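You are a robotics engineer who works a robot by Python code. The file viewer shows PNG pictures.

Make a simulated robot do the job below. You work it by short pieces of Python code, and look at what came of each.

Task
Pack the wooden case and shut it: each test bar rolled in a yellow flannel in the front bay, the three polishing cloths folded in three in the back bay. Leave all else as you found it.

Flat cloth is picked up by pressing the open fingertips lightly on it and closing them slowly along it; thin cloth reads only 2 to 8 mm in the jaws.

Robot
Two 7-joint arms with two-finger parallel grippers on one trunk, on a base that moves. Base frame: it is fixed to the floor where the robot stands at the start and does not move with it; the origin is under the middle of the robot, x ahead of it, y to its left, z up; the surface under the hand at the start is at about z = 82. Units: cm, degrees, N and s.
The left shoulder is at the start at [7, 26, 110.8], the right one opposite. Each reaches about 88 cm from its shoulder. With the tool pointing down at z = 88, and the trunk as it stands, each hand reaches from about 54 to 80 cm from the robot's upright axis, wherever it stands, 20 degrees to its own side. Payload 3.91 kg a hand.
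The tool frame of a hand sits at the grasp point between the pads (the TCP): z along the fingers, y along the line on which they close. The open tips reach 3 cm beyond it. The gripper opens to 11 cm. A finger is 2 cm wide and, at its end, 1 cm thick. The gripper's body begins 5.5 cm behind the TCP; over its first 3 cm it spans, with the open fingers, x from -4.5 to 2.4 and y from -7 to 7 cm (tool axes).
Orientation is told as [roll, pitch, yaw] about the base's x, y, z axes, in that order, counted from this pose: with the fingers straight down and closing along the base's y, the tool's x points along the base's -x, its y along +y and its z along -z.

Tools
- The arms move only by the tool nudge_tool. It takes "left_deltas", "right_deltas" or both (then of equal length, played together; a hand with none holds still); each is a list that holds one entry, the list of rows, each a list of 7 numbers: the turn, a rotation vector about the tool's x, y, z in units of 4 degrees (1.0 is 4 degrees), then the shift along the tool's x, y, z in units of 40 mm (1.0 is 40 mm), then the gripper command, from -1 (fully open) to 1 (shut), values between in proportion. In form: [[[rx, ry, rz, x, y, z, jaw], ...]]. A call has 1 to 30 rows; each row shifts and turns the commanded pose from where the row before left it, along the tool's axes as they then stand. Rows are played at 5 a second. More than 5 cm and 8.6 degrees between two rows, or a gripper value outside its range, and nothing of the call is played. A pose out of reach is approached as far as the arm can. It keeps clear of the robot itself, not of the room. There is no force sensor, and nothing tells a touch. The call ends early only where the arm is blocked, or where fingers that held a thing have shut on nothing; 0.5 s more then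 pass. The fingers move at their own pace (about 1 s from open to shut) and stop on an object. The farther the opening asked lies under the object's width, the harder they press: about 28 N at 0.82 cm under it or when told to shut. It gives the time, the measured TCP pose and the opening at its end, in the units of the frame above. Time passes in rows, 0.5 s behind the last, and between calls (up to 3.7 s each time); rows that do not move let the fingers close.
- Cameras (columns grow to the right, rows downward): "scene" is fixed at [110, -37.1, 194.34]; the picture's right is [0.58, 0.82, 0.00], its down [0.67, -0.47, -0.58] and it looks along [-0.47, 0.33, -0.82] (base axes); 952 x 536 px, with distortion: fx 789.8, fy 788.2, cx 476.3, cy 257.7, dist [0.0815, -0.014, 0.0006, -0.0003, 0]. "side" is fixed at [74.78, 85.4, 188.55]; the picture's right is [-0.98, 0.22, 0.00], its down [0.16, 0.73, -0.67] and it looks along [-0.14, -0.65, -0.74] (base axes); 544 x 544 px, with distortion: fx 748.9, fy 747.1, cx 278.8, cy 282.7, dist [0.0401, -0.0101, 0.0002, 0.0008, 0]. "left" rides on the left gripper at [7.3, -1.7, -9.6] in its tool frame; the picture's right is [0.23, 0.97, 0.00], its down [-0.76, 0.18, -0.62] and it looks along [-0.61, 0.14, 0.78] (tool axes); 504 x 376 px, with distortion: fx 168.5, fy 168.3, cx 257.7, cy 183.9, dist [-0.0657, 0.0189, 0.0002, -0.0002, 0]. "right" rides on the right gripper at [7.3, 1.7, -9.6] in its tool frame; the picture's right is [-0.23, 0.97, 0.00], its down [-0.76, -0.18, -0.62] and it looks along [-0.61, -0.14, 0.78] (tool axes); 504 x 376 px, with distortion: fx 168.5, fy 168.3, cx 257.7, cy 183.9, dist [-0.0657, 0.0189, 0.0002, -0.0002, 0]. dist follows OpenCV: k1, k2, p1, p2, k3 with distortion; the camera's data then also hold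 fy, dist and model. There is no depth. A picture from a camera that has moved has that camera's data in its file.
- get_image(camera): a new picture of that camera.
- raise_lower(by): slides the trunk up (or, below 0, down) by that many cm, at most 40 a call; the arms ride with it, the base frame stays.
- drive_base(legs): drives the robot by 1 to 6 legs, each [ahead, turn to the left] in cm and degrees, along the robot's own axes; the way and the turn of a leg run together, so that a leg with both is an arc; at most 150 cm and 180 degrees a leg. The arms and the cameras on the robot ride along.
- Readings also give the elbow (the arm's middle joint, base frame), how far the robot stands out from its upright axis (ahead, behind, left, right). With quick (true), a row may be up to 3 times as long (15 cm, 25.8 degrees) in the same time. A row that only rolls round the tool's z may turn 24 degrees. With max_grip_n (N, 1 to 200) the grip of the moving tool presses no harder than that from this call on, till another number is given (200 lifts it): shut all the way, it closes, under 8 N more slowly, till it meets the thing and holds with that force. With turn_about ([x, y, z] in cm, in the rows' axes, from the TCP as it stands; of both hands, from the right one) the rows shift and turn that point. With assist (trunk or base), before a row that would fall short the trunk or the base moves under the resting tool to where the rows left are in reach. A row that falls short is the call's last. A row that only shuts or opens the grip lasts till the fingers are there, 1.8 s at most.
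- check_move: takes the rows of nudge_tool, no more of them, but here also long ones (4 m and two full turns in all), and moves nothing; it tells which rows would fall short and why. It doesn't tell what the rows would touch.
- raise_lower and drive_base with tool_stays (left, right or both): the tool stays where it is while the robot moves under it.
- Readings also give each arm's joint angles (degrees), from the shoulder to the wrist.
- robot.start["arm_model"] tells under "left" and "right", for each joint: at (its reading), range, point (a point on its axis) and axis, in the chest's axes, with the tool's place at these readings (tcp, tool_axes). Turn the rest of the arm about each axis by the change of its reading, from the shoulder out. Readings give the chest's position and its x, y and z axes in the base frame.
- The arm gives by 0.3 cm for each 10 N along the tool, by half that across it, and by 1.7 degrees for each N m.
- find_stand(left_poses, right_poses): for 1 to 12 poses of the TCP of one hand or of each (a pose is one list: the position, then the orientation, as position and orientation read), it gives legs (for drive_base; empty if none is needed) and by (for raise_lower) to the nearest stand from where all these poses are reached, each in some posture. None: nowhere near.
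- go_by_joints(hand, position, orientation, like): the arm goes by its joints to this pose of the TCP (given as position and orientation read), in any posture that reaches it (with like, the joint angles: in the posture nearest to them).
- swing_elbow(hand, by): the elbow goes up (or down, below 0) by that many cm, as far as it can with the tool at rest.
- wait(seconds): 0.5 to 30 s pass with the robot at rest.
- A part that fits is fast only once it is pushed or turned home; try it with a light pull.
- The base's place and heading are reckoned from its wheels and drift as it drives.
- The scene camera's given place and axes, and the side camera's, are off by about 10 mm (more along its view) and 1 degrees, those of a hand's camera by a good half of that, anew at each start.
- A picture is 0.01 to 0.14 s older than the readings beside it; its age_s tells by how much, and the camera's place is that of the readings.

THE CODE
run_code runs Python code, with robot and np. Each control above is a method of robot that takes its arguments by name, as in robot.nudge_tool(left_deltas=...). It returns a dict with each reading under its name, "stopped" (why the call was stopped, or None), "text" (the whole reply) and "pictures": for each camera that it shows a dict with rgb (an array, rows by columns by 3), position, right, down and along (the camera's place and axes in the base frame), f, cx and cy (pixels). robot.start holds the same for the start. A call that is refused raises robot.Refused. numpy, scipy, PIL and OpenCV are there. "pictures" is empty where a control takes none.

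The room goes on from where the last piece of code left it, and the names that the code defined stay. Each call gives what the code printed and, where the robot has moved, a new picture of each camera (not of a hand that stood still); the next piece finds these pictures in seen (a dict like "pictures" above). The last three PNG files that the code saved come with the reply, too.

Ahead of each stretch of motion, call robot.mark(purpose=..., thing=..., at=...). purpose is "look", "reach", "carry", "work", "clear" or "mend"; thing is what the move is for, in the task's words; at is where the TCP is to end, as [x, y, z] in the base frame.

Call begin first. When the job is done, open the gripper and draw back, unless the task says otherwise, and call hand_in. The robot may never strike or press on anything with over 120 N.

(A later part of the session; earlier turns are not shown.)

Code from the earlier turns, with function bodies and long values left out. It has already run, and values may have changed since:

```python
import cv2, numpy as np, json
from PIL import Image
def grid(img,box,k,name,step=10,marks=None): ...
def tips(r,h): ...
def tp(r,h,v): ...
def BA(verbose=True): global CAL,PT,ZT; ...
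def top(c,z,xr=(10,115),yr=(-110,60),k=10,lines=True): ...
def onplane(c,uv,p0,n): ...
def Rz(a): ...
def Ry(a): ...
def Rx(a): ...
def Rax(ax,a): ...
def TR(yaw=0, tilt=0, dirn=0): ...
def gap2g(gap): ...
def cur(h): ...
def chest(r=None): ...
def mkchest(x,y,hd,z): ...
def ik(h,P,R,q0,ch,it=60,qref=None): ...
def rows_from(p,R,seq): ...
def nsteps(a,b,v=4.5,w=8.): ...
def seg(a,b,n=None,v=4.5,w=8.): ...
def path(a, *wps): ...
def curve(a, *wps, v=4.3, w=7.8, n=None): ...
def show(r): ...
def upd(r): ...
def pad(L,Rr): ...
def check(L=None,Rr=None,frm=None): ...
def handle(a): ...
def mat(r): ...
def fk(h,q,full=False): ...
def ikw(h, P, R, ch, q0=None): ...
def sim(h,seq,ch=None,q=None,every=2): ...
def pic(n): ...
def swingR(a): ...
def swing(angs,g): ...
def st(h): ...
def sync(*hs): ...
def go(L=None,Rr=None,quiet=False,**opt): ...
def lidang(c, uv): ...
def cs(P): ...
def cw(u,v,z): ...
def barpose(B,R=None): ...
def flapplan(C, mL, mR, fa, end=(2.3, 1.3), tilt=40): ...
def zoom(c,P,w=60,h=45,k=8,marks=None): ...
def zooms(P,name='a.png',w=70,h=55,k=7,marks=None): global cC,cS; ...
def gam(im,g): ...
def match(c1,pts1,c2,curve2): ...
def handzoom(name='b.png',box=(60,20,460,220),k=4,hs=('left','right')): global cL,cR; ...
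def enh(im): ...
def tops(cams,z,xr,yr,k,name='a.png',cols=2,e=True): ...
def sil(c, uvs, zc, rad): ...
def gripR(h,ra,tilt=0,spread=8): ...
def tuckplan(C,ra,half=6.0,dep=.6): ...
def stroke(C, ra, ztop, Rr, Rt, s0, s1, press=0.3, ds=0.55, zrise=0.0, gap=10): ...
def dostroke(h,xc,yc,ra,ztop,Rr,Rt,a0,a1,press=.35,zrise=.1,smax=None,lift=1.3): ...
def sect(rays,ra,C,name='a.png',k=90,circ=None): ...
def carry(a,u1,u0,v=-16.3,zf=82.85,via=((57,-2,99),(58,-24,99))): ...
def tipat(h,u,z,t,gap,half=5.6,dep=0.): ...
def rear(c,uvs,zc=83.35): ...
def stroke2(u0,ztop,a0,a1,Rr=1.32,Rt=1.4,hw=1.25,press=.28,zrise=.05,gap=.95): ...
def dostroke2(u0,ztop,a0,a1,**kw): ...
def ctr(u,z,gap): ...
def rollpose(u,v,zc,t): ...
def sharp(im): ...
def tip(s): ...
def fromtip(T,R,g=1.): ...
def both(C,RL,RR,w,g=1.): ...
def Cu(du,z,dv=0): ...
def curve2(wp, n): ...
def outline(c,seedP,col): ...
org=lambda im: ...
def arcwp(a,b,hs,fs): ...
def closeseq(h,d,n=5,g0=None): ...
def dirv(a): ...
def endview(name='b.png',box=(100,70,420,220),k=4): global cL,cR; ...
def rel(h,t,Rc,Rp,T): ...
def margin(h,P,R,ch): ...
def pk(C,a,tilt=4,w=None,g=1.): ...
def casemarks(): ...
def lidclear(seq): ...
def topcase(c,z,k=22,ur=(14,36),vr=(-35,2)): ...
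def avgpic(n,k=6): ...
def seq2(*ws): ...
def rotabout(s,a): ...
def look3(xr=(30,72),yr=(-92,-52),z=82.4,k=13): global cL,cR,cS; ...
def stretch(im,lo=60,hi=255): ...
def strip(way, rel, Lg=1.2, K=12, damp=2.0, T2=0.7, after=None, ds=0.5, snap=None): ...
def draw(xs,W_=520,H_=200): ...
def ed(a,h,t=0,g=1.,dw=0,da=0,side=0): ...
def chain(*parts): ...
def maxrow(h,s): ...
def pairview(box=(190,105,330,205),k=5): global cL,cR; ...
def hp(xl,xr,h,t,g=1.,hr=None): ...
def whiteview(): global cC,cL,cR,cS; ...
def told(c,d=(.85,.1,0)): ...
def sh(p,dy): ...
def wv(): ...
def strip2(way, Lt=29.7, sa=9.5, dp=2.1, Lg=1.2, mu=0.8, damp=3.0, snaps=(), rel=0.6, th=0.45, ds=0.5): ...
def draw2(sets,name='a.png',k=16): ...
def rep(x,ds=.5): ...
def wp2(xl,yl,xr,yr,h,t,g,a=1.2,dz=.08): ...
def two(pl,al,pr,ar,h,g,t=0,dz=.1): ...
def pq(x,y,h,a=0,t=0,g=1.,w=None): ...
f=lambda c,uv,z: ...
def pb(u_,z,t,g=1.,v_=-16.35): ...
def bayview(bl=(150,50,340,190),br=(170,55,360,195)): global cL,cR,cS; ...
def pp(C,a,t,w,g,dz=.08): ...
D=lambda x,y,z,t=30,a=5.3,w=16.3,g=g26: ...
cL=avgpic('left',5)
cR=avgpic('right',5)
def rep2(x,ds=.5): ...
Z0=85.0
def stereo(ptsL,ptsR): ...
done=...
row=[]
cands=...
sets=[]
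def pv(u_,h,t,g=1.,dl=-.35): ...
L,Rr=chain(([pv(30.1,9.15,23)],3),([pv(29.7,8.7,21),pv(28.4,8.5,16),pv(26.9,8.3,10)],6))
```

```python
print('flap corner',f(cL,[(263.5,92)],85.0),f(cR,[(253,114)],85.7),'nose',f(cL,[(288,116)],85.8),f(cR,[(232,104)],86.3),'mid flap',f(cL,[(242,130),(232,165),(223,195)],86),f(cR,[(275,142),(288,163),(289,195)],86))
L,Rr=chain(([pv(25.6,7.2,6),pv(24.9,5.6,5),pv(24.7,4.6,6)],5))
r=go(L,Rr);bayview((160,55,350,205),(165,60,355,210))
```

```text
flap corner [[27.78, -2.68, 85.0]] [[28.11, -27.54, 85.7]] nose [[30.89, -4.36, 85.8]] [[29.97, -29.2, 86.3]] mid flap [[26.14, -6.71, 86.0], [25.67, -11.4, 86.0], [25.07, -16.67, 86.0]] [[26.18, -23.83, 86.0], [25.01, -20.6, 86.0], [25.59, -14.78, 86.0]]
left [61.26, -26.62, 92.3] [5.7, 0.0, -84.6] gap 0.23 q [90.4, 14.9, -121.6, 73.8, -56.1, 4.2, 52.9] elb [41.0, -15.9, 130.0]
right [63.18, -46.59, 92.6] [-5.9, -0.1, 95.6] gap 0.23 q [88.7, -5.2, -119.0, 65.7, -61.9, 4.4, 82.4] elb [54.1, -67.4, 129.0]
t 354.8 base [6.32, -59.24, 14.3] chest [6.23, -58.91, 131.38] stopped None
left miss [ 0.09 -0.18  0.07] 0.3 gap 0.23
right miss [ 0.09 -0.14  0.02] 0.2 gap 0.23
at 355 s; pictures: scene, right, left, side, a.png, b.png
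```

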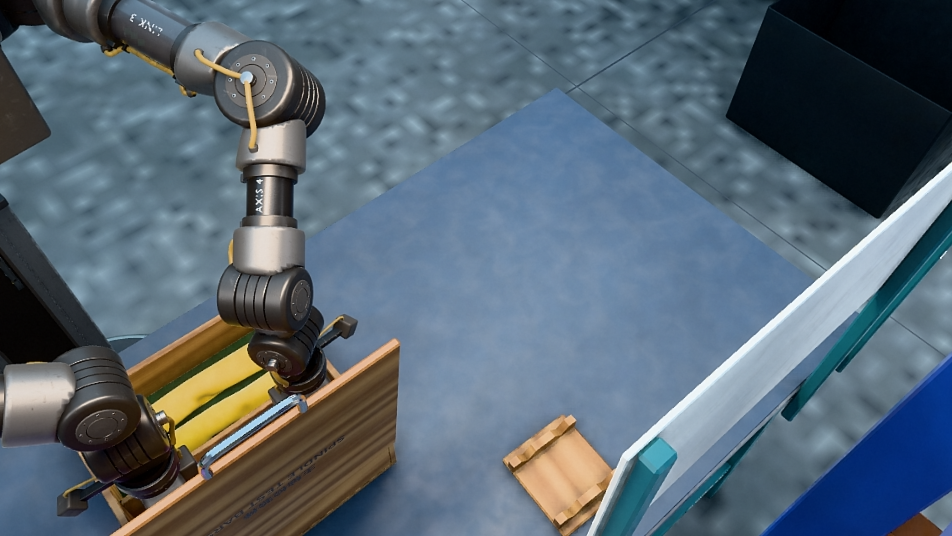

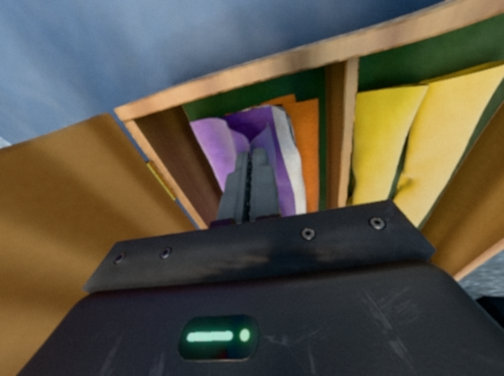

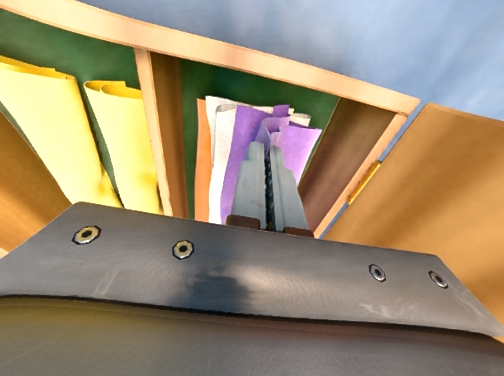

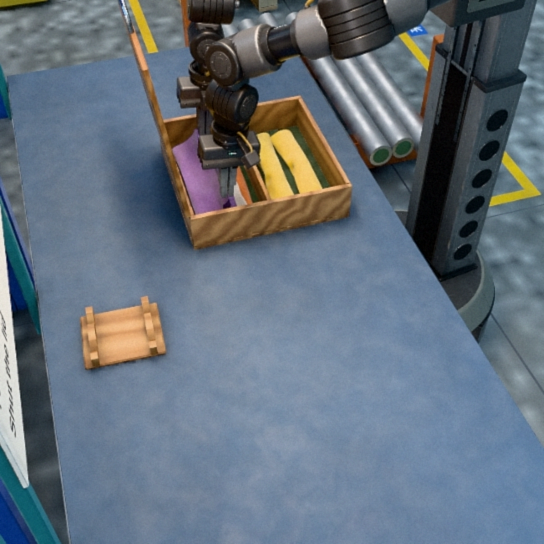

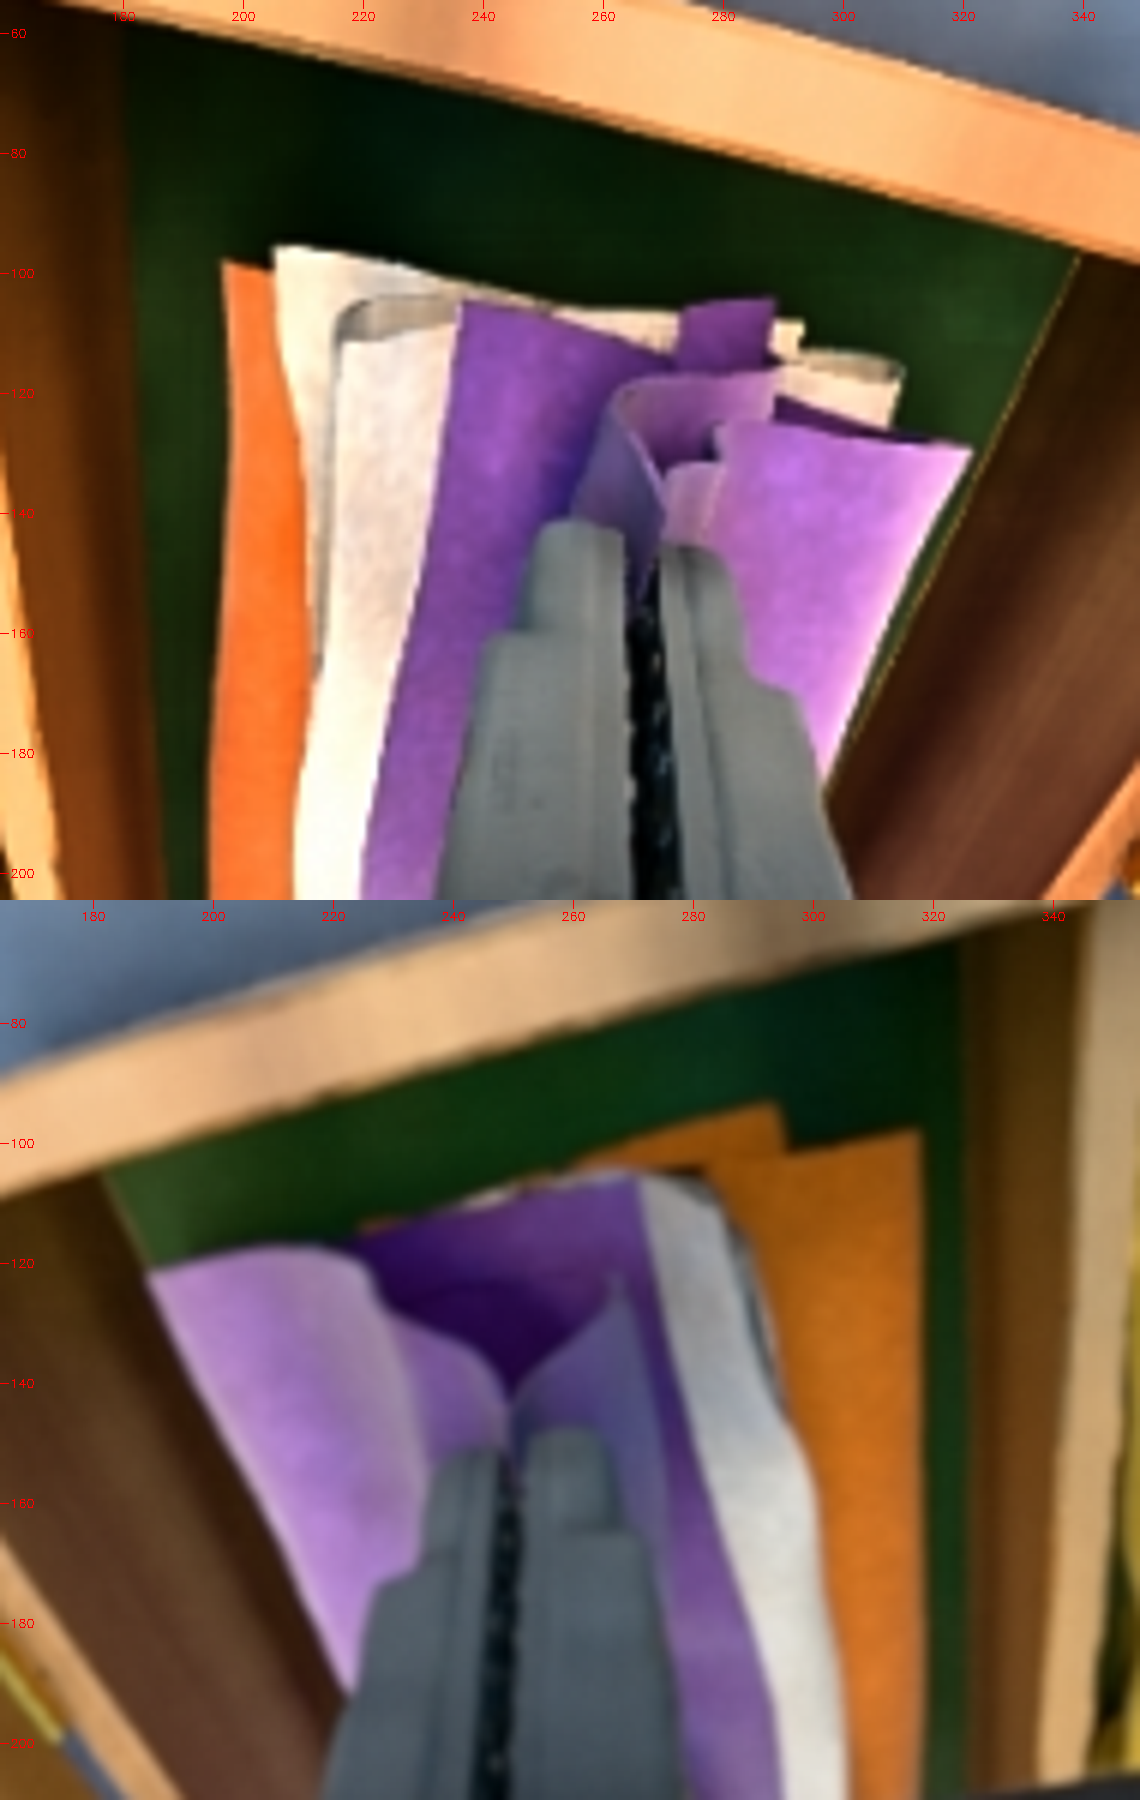

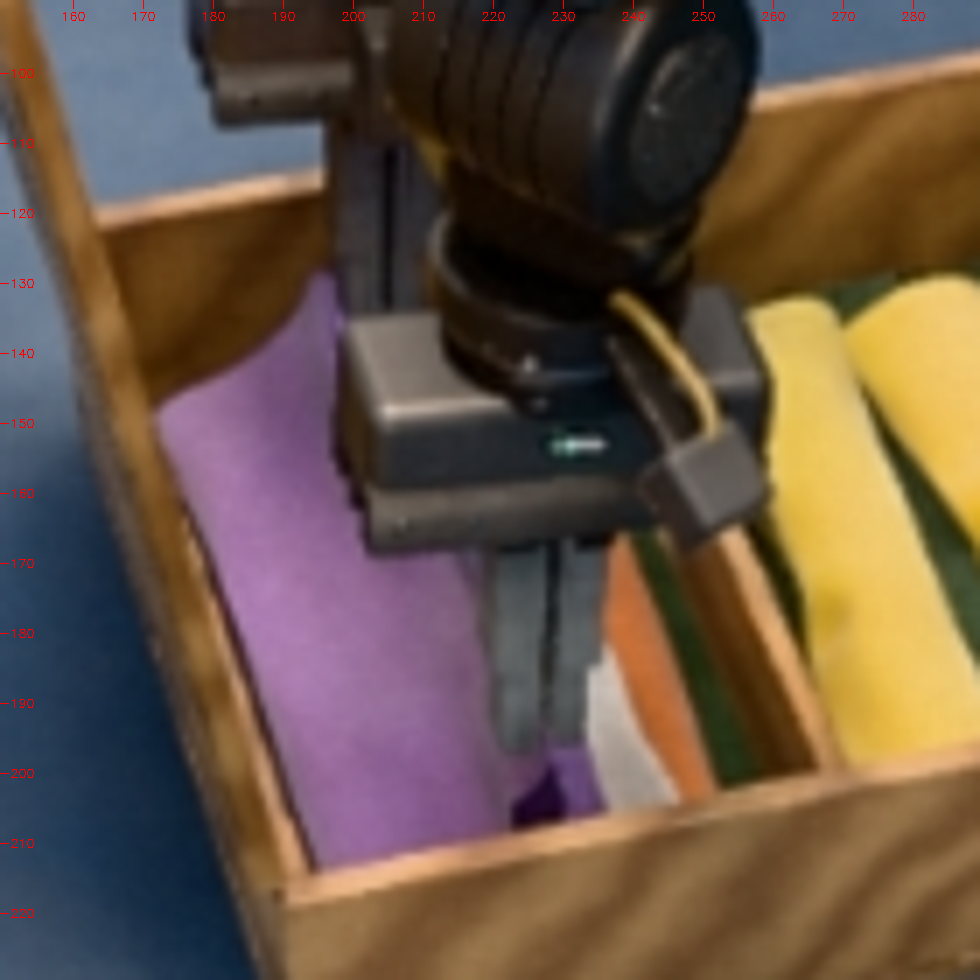

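```python
cL=avgpic('left',8);cR=avgpic('right',8)
Image.fromarray(np.hstack([grid(gam(cL['rgb'],.7),(245,92,325,152),12,None),grid(gam(cR['rgb'],.5),(205,95,285,155),12,None)])).save('a.png')
for z in(84.3,85,86,87): print(z,f(cL,[(288,104),(272.5,106),(288.5,116),(262,120),(321,129)],z))
print(f(cR,[(189,121)],86),f(cR,[(267,121),(240,123)],86))
```

```text
84.3 [[26.99, -2.69, 84.3], [25.63, -3.17, 84.3], [27.4, -3.73, 84.3], [24.99, -4.62, 84.3], [31.17, -4.25, 84.3]]
85 [[26.77, -2.56, 85.0], [25.47, -3.01, 85.0], [27.16, -3.55, 85.0], [24.87, -4.4, 85.0], [30.78, -4.05, 85.0]]
86 [[26.46, -2.37, 86.0], [25.25, -2.79, 86.0], [26.83, -3.29, 86.0], [24.68, -4.09, 86.0], [30.21, -3.76, 86.0]]
87 [[26.16, -2.18, 87.0], [25.03, -2.57, 87.0], [26.5, -3.04, 87.0], [24.5, -3.78, 87.0], [29.64, -3.48, 87.0]]
[[30.83, -29.35, 86.0]] [[23.36, -27.75, 86.0], [25.91, -28.08, 86.0]]
at 355 s; pictures: a.png
```

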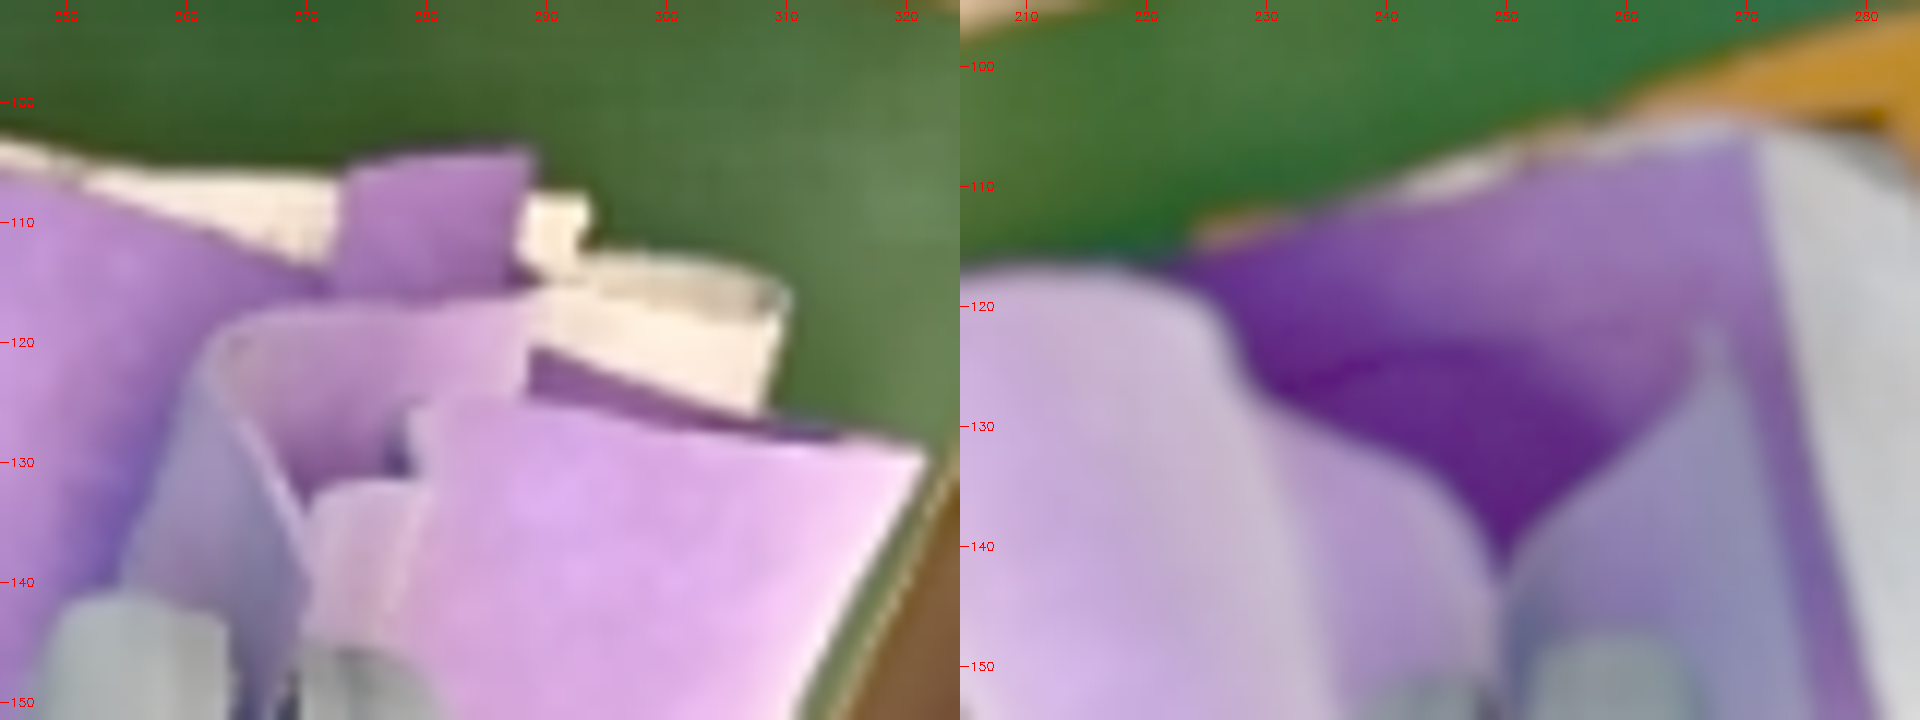

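```python
L,Rr=chain(([pv(23.5,4.5,5,dl=-.1),pv(22.4,3.7,5,dl=-.1),pv(22.1,3.0,5,dl=-.2)],5))
r=go(L,Rr);bayview((180,65,370,215),(150,70,340,220))
```

```text
left [58.76, -26.81, 90.8] [5.1, 0.0, -84.6] gap 0.23 q [90.0, 16.6, -123.1, 79.6, -54.4, 1.5, 56.0] elb [40.5, -14.8, 129.6]
right [60.6, -46.88, 90.95] [-5.2, -0.1, 95.6] gap 0.23 q [87.6, -4.6, -119.4, 70.8, -61.0, 1.7, 86.5] elb [54.2, -67.7, 128.2]
t 356.8 base [6.32, -59.24, 14.3] chest [6.24, -58.92, 131.33] stopped None
left miss [ 0.13 -0.12  0.01] 0.1 gap 0.23
right miss [ 0.04 -0.19 -0.04] 0.2 gap 0.23
at 357 s; pictures: scene, right, left, side, a.png, b.png
```

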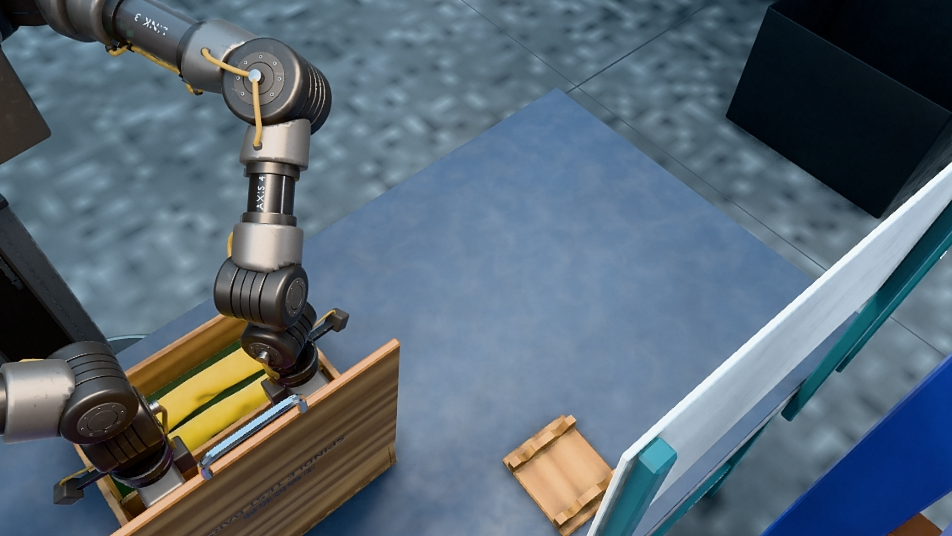

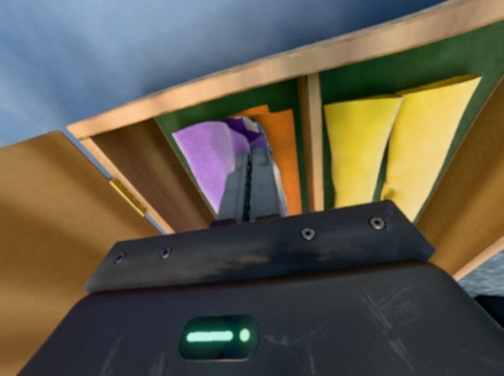

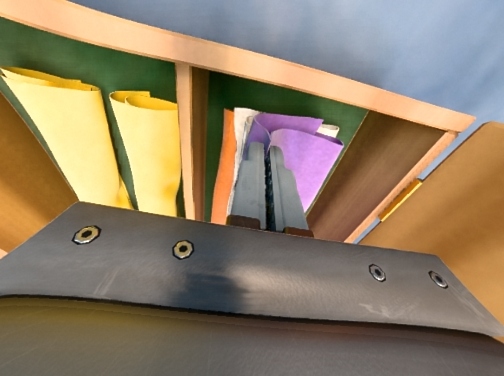

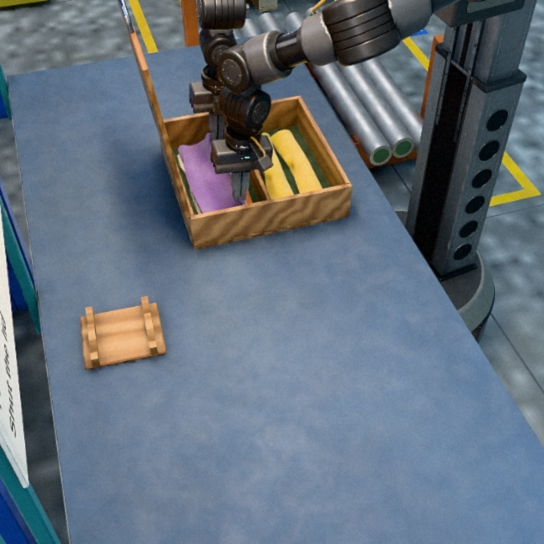

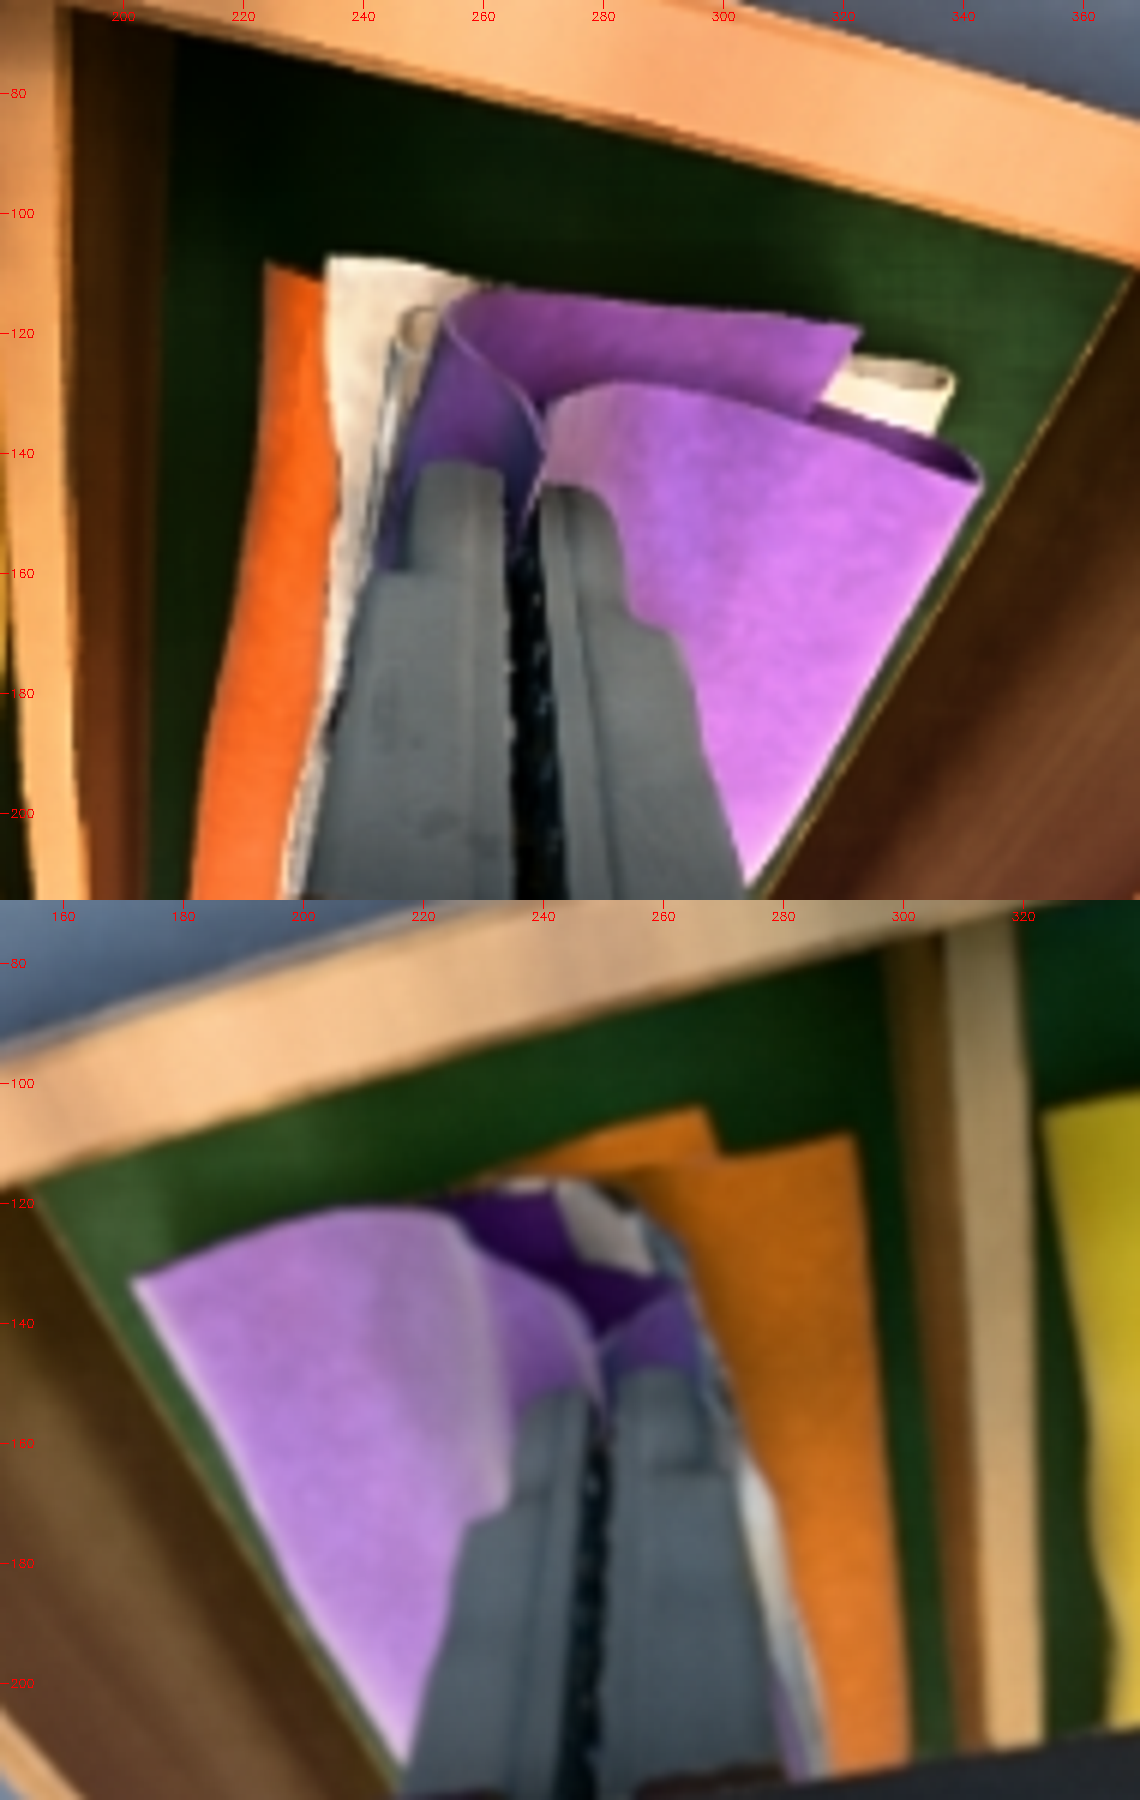

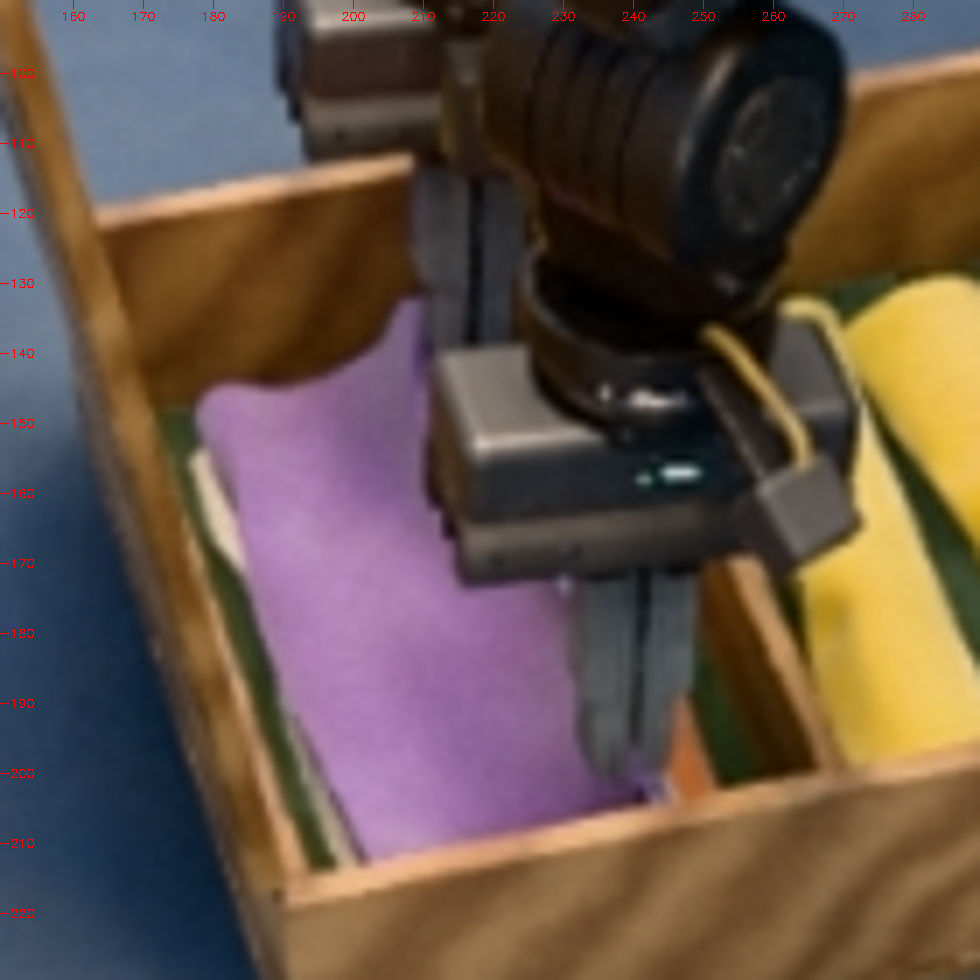

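```python
print('flap corner',f(cL,[(323,119)],85.2),'nose',f(cL,[(343,145),(315,190)],85.9),f(cR,[(171.5,133),(200,182)],86.3),'belly',f(cL,[(253,116)],86),f(cR,[(263,132)],86.8),'bottom edge',f(cR,[(241,118),(246,129)],85.6))
L,Rr=chain(([pv(22.8,2.3,5,dl=-.3),pv(23.2,1.9,4,dl=-.4)],3))
r=go(L,Rr);bayview((180,65,370,215),(150,70,340,220))
```

```text
flap corner [[27.0, -2.67, 85.2]] nose [[29.53, -4.24, 85.9], [29.33, -9.74, 85.9]] [[29.16, -29.22, 86.3], [29.07, -23.4, 86.3]] belly [[21.12, -3.43, 86.0]] [[20.92, -27.77, 86.8]] bottom edge [[22.68, -28.91, 85.6], [22.53, -27.88, 85.6]]
left [59.87, -26.73, 89.55] [3.9, 0.2, -84.7] gap 0.23 q [88.3, 14.3, -123.8, 73.5, -54.3, 4.4, 53.3] elb [41.1, -16.2, 128.5]
right [61.82, -46.71, 89.85] [-4.1, -0.1, 95.6] gap 0.23 q [86.1, -5.9, -120.6, 64.8, -60.1, 4.6, 82.7] elb [53.8, -67.0, 127.2]
t 357.8 base [6.32, -59.24, 14.3] chest [6.26, -58.93, 131.33] stopped None
left miss [ 0.09 -0.15  0.06] 0.3 gap 0.23
right miss [ 0.12 -0.13 -0.04] 0.2 gap 0.23
at 358 s; pictures: scene, right, left, side, a.png, b.png
```

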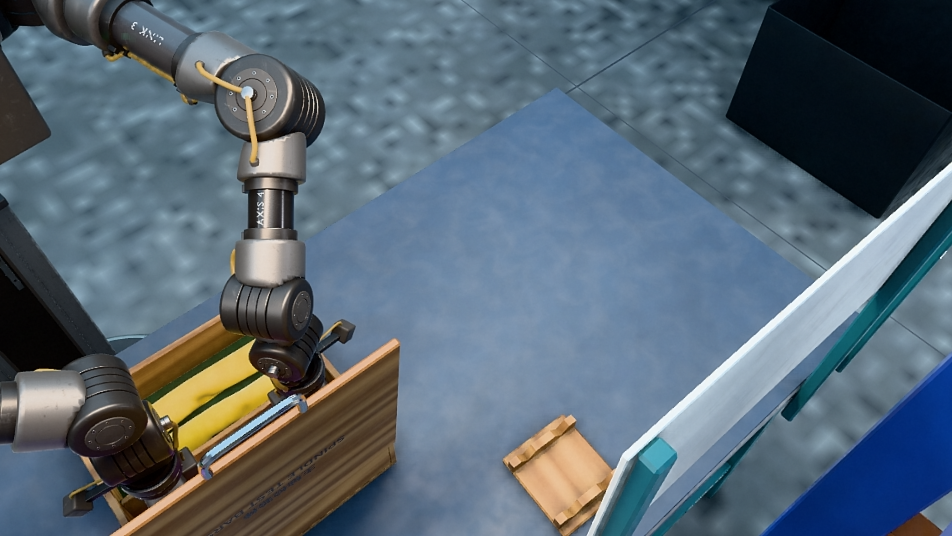

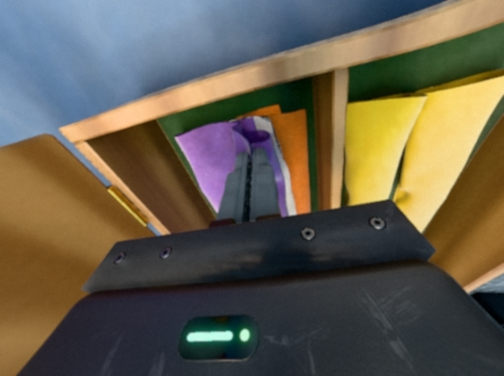

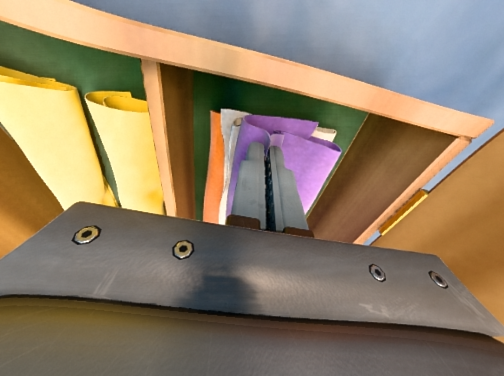

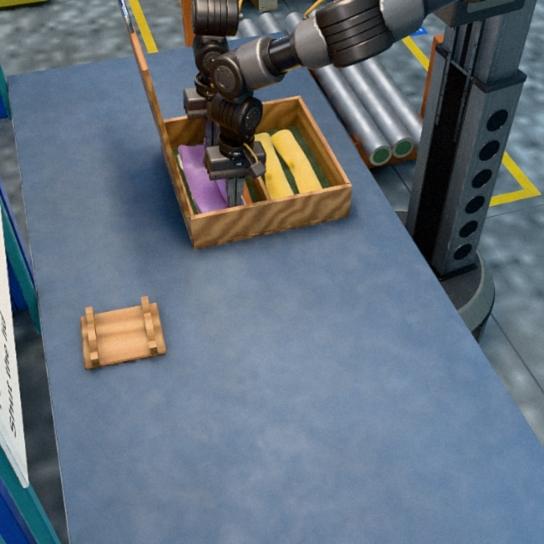

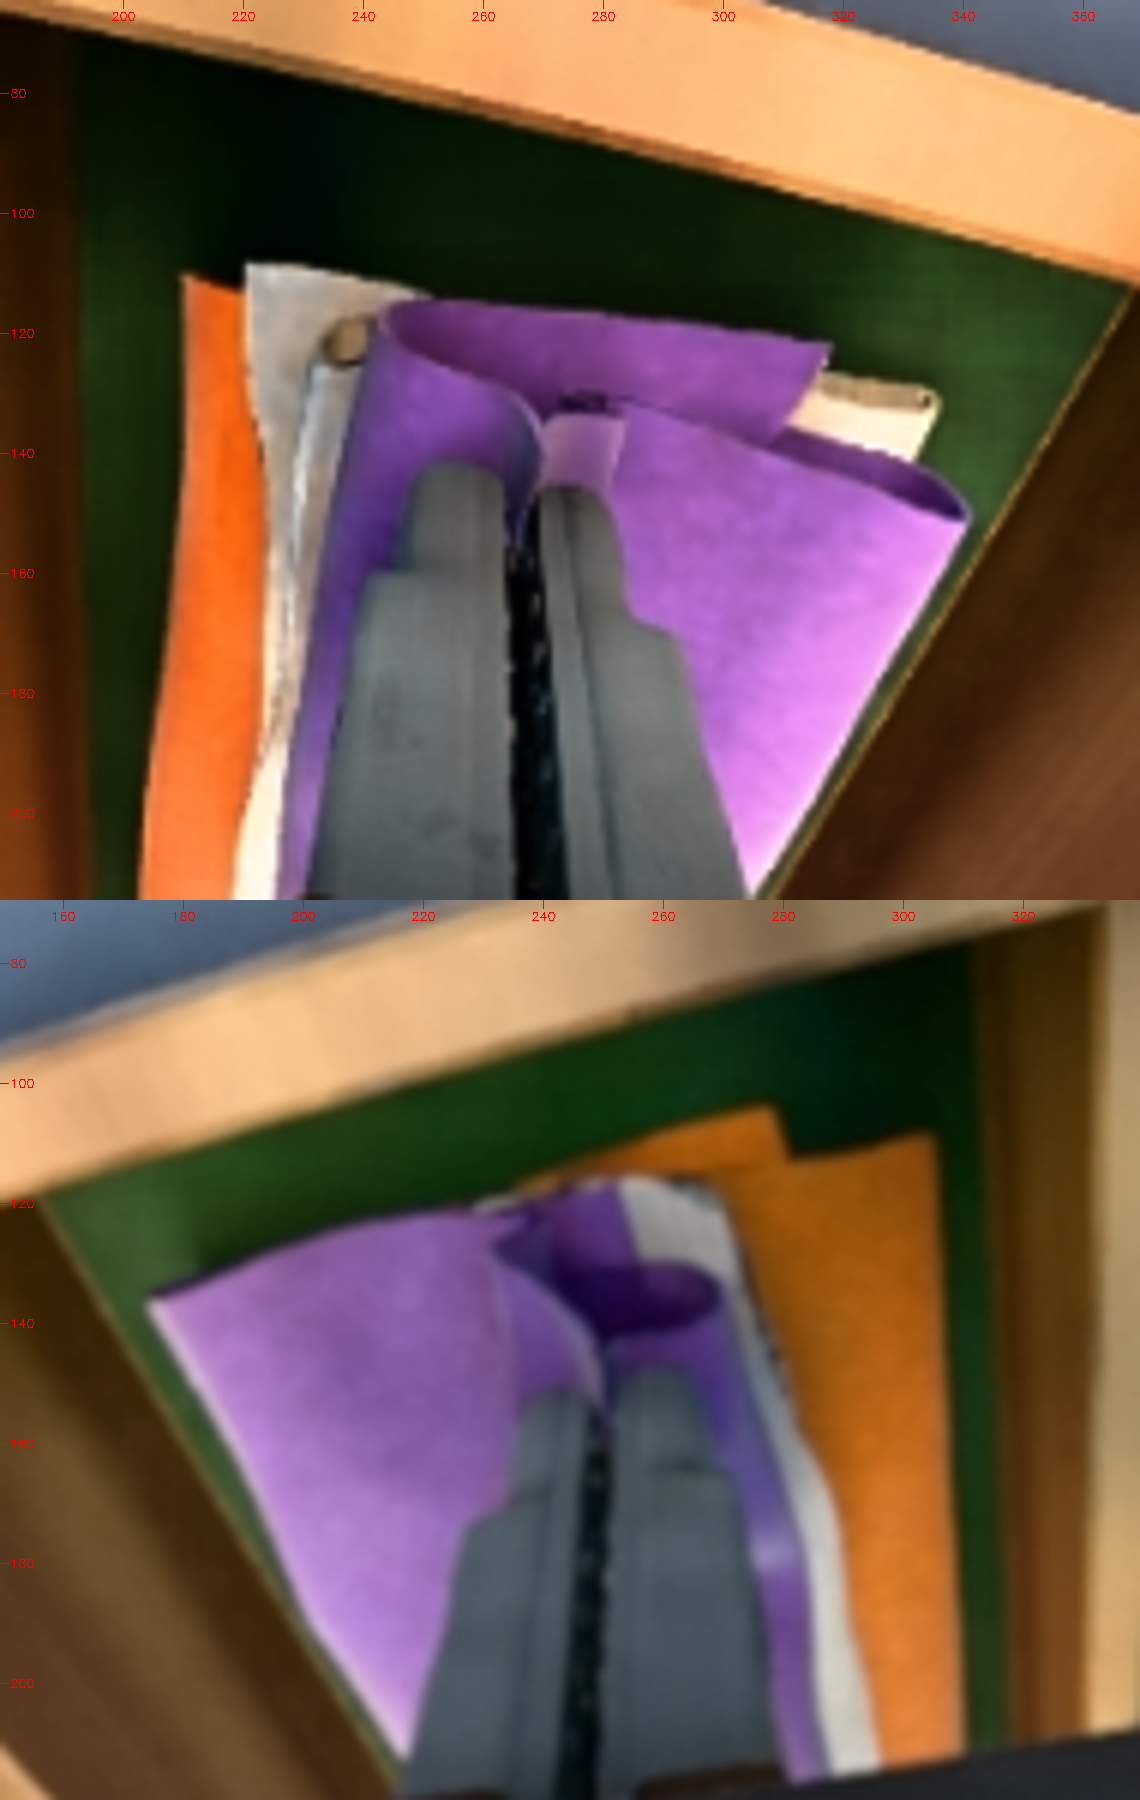

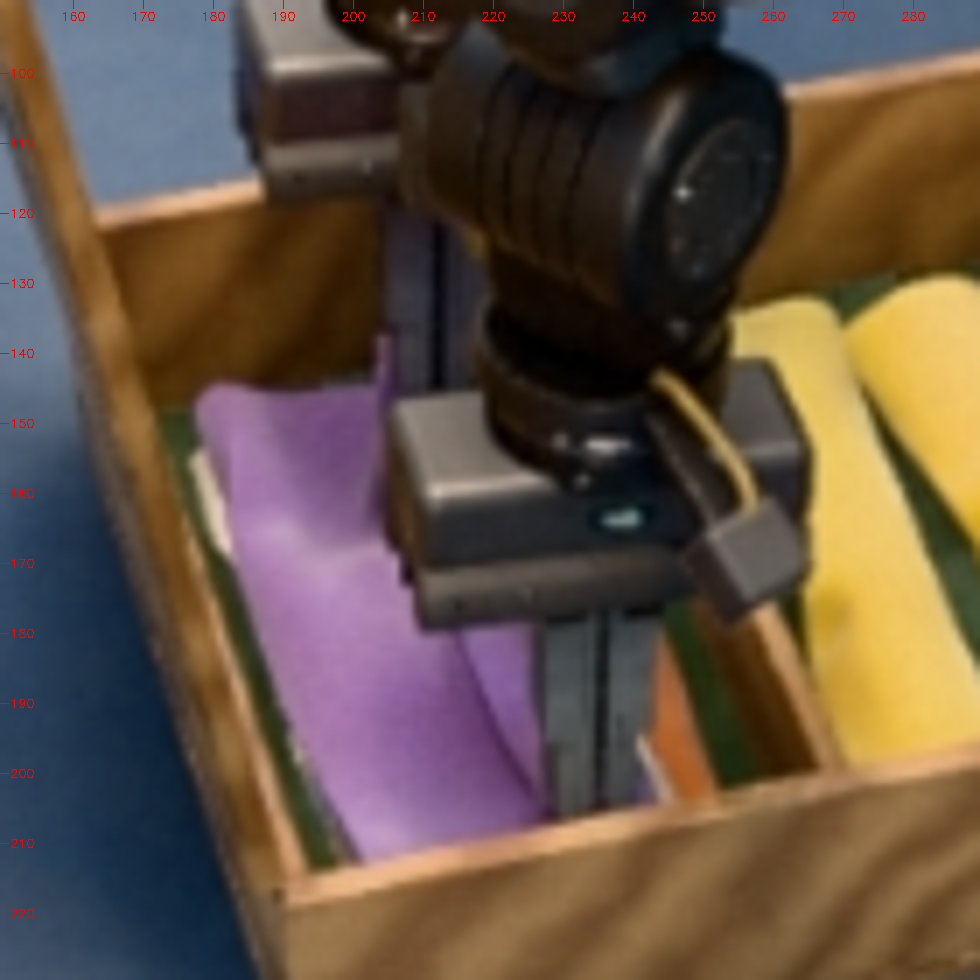

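```python
L,Rr=chain(([pv(23.6,4.2,4),pv(25.6,7.2,8),pv(28,8.9,17),pv(30.3,8.9,25)],9),([pv(30.3,8.1,25)],2),([pv(29,7.9,18),pv(27.3,7.6,10)],5))
print(maxrow('left',L),lidclear(L),lidclear(Rr))
if lidclear(L)>1.2:
    robot.mark(purpose='mend',thing='purple polishing cloth',at=list(np.round(pv(24,2.2,0)[0][0],1)))
    r=go(L,Rr);bayview((150,50,340,200),(180,55,370,205))
```

```text
(np.float64(4.3), np.float64(1.3)) 1.7 1.8
left [63.71, -26.37, 95.31] [9.7, 0.0, -84.3] gap 0.23 q [93.3, 14.9, -120.9, 73.6, -55.8, 3.4, 52.9] elb [41.0, -15.9, 131.8]
right [65.57, -46.38, 95.59] [-9.9, 0.1, 95.6] gap 0.23 q [92.3, -5.2, -119.5, 65.9, -62.1, 3.9, 82.6] elb [54.2, -67.3, 131.2]
t 361.6 base [6.32, -59.24, 14.3] chest [6.26, -58.91, 131.28] stopped None
left miss [ 0.16 -0.16  0.11] 0.4 gap 0.23
right miss [ 0.09 -0.16  0.04] 0.2 gap 0.23
at 362 s; pictures: scene, right, left, side, a.png, b.png
```

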